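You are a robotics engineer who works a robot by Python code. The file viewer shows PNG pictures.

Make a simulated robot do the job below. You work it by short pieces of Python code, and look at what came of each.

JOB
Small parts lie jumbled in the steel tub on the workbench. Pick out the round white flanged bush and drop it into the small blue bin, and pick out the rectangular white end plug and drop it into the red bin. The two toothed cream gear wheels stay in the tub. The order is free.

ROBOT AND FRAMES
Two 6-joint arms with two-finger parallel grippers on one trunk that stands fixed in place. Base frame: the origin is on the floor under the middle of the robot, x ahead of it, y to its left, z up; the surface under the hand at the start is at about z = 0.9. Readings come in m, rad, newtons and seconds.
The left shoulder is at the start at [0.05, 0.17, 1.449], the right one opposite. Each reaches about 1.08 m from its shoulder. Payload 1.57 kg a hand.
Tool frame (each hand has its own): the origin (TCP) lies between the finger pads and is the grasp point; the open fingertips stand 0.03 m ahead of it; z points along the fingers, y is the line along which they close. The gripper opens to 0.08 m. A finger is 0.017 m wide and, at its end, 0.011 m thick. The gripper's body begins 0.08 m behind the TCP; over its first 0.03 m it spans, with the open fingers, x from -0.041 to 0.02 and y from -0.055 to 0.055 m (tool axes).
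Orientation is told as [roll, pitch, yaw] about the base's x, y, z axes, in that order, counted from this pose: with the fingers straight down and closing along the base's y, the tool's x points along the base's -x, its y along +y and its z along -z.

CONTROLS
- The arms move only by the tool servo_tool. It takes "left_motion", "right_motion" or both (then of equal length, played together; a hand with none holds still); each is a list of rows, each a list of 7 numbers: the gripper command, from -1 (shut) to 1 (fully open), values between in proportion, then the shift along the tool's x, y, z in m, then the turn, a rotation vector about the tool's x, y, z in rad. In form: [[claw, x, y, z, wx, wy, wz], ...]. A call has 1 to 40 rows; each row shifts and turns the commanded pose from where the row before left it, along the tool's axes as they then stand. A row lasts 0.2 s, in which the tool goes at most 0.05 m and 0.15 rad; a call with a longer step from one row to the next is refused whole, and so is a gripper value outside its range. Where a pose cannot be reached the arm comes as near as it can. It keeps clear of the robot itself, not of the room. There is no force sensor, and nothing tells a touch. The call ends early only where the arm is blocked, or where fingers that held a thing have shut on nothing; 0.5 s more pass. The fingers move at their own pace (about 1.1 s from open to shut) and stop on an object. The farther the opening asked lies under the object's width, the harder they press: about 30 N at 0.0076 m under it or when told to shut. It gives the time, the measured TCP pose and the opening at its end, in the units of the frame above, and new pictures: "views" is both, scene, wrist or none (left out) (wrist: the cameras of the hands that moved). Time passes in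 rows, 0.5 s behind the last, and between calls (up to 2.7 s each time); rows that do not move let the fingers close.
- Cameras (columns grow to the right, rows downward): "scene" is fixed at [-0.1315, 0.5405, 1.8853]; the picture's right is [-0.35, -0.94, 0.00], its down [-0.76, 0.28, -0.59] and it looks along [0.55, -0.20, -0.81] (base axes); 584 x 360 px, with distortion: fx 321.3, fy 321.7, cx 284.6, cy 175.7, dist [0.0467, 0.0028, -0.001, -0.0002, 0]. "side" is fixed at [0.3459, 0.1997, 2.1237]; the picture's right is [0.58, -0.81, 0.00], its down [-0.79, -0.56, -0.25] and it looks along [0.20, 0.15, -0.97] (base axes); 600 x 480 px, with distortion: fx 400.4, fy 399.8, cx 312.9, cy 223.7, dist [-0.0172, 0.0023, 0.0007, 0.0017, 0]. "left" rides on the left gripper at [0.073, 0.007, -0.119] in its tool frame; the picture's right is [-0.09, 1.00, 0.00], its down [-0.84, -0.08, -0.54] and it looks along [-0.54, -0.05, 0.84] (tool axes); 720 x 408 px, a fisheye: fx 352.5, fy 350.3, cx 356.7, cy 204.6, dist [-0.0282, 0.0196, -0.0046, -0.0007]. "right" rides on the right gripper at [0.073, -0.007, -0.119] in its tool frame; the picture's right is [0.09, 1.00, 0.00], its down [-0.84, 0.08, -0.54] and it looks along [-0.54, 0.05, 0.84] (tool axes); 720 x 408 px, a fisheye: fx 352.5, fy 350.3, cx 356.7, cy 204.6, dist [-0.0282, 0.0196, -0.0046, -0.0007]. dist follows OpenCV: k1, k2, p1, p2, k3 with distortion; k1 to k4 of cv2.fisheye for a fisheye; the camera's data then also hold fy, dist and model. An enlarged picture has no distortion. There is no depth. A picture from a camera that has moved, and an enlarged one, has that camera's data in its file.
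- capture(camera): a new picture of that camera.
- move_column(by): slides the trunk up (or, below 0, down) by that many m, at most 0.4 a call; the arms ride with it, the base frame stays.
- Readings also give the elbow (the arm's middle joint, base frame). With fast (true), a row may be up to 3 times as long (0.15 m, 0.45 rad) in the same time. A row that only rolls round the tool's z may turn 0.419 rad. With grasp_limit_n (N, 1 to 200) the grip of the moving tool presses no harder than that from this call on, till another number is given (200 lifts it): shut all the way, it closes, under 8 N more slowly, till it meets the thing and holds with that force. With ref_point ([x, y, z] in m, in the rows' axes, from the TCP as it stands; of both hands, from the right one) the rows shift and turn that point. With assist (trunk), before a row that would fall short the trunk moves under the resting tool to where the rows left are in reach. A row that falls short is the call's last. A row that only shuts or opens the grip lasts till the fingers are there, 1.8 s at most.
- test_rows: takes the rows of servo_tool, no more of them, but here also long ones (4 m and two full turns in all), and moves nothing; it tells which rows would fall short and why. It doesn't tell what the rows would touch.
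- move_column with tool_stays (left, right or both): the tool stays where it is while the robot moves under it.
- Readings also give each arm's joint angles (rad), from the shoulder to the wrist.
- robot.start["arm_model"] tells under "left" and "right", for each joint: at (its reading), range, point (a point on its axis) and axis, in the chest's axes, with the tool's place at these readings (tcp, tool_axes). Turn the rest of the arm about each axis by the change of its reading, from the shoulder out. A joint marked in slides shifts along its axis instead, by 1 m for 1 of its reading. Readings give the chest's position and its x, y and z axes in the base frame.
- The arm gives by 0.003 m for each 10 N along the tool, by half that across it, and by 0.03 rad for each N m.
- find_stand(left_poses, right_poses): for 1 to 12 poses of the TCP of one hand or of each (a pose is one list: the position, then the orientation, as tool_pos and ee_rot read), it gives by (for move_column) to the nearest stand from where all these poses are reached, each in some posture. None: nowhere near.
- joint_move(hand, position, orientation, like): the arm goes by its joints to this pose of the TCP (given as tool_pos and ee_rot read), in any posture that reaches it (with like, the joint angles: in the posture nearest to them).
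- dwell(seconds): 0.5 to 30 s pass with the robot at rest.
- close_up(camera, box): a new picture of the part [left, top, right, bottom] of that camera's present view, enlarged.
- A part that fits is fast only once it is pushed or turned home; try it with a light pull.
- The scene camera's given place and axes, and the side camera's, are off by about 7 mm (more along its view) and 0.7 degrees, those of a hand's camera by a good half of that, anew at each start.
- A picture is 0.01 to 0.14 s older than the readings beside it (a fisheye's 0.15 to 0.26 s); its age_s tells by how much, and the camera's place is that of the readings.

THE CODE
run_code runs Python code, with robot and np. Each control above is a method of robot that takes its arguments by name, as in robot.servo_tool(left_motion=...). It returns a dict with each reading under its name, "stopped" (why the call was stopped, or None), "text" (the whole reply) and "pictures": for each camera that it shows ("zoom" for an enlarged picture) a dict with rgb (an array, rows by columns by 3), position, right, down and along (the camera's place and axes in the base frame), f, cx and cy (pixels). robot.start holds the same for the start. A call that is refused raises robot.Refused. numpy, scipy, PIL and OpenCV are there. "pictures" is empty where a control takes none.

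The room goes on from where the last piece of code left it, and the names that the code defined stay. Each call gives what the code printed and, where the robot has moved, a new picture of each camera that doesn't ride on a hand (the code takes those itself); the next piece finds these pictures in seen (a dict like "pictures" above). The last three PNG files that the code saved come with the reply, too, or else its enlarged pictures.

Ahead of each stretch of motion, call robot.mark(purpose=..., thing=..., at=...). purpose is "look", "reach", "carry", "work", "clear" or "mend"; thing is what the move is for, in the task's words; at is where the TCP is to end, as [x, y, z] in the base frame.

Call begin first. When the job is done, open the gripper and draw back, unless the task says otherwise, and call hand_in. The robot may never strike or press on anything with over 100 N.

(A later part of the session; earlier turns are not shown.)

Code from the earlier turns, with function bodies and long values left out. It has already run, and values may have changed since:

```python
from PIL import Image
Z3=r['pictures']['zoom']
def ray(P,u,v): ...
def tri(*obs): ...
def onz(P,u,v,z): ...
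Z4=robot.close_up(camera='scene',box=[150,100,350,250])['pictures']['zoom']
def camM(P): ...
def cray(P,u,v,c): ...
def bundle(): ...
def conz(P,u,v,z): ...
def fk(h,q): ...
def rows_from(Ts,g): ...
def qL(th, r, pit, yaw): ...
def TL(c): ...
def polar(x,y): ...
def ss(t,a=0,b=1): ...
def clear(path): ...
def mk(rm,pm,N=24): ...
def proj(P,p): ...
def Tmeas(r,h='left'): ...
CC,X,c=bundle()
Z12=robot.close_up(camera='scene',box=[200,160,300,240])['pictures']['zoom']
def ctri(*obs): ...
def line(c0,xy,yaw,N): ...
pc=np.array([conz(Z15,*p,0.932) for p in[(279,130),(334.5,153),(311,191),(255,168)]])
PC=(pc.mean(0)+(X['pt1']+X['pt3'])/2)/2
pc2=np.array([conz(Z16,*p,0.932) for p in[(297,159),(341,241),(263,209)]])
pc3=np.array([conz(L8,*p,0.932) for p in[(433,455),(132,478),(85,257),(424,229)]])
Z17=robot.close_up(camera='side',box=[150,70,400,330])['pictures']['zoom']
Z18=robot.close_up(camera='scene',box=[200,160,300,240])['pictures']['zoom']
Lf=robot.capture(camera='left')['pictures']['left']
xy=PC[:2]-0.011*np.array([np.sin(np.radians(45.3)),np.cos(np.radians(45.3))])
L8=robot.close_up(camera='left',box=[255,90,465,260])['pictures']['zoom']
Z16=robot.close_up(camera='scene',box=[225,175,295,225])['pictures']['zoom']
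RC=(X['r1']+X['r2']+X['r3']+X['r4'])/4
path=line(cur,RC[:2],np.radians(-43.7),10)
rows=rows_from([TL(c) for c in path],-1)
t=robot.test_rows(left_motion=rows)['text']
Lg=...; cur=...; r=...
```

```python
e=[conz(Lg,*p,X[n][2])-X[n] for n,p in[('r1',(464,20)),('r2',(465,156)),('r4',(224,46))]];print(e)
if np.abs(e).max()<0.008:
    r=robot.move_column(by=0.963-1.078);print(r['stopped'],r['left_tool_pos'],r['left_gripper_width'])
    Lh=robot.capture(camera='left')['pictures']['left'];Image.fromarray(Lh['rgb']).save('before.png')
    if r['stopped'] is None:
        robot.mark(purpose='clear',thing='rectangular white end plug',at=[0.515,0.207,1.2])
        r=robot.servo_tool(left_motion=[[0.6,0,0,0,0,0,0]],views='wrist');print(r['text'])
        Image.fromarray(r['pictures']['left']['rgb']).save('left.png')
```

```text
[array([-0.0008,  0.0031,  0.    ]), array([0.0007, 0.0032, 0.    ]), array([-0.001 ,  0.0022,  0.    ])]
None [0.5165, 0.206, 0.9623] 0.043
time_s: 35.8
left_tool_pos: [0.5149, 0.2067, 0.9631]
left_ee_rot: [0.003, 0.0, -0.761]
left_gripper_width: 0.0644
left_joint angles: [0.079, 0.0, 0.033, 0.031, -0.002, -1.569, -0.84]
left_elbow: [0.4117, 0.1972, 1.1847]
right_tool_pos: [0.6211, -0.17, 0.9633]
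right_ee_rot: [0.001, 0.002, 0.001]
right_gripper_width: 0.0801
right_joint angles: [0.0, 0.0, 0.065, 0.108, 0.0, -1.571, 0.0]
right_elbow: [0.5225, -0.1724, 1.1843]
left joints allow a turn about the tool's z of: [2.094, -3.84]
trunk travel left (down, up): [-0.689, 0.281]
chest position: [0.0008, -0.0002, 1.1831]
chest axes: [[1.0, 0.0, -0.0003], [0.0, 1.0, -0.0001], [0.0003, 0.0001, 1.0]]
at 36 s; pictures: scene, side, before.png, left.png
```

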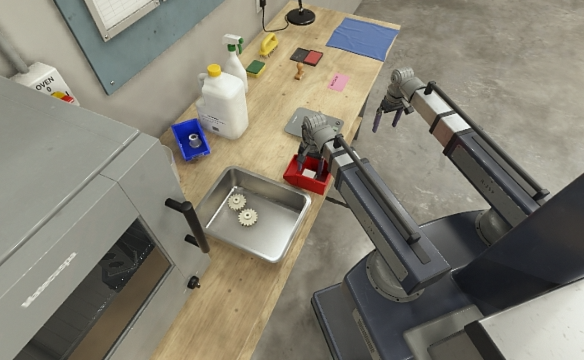

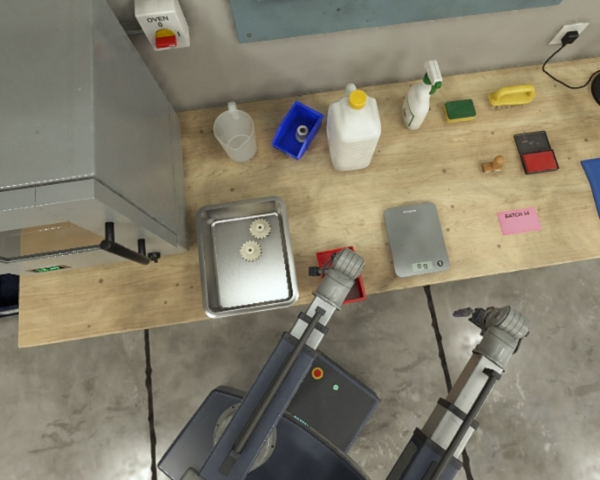

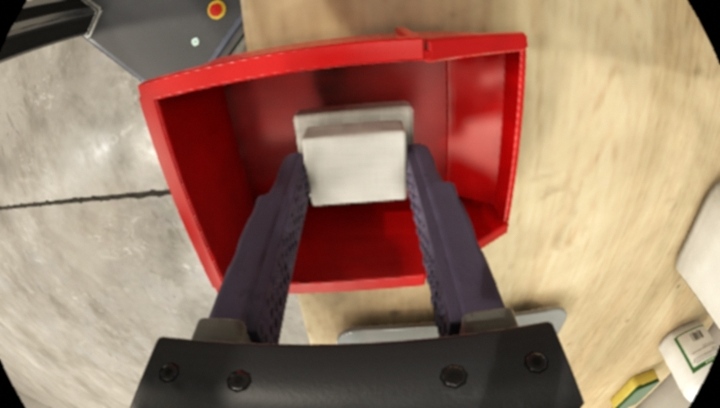

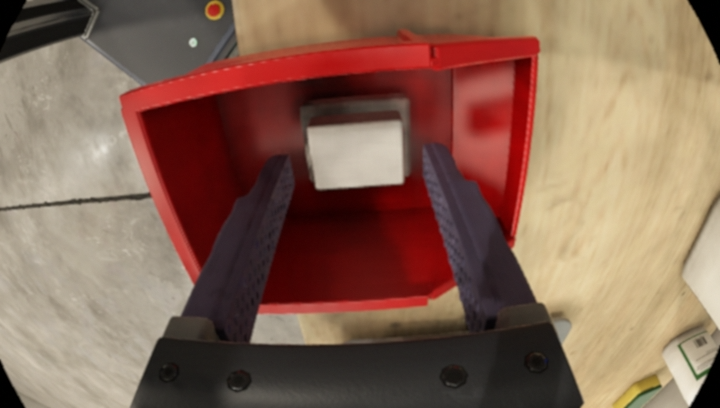

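```python
r=robot.move_column(by=0.237);print(r['stopped'],r['left_tool_pos'],r['left_gripper_width'])
Z19=robot.close_up(camera='side',box=[150,70,400,330])['pictures']['zoom']
Image.fromarray(np.hstack([Z3['rgb'],Z19['rgb']])).save('cmp.png')
Z20=robot.close_up(camera='scene',box=[150,100,350,250])['pictures']['zoom']
Image.fromarray(np.hstack([Z4['rgb'],Z20['rgb']])).save('cmp2.png')
Image.fromarray(robot.capture(camera='left')['pictures']['left']['rgb']).save('left.png')
```

```text
None [0.5145, 0.2062, 1.1995] 0.0644
at 39 s; pictures: scene, side, cmp.png, cmp2.png, left.png
```

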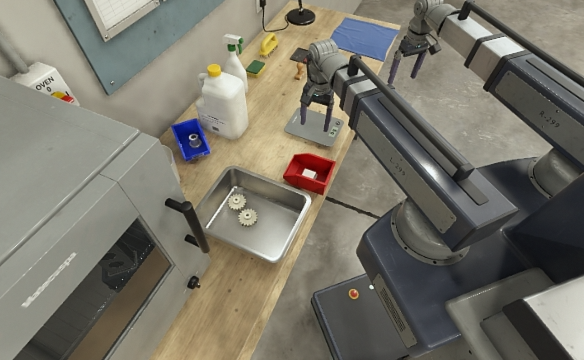

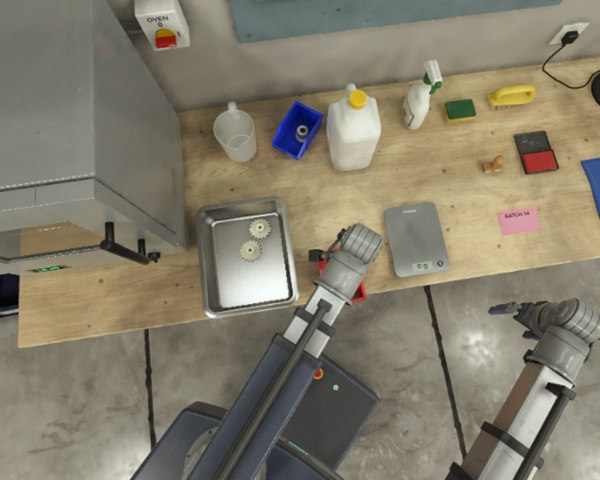

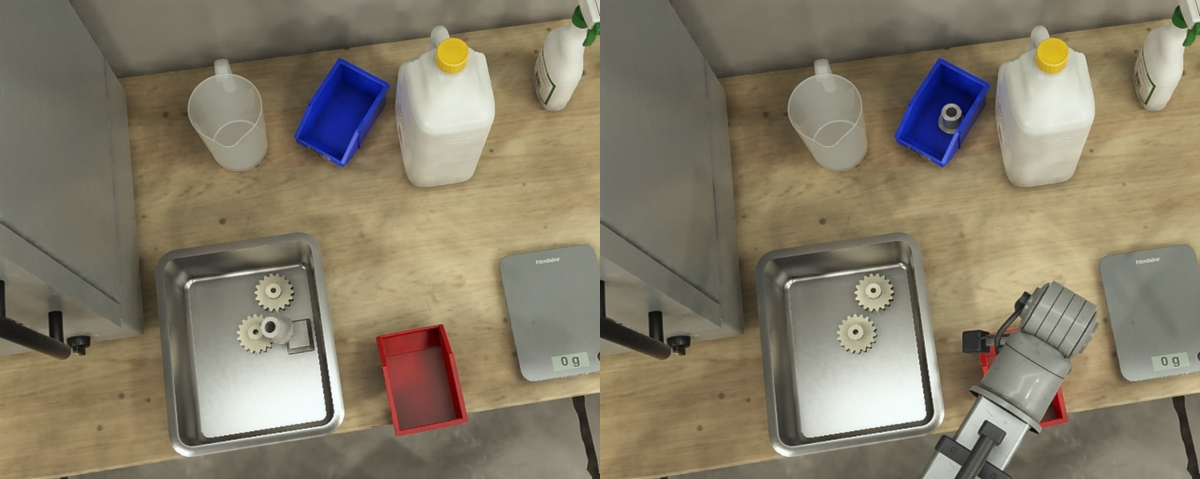

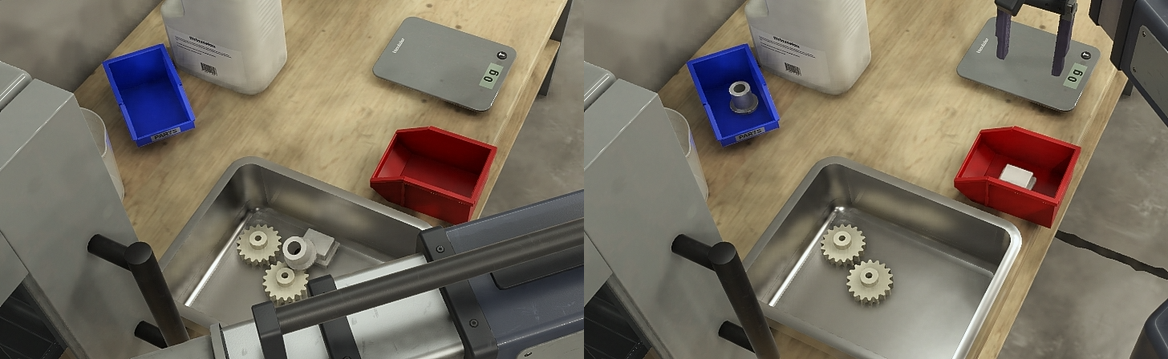

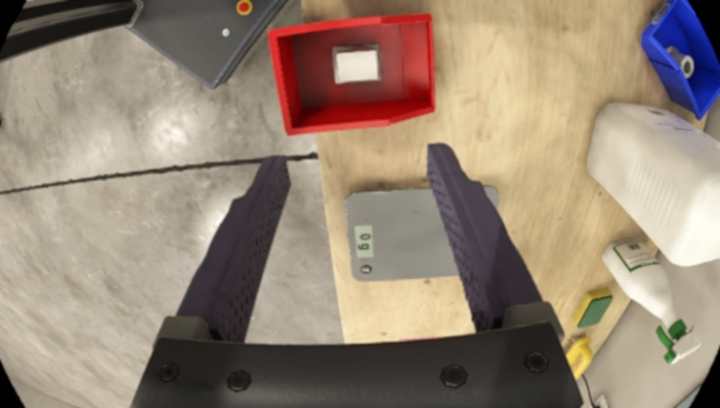

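Request:
hand_in()

```text
Handed in.
```

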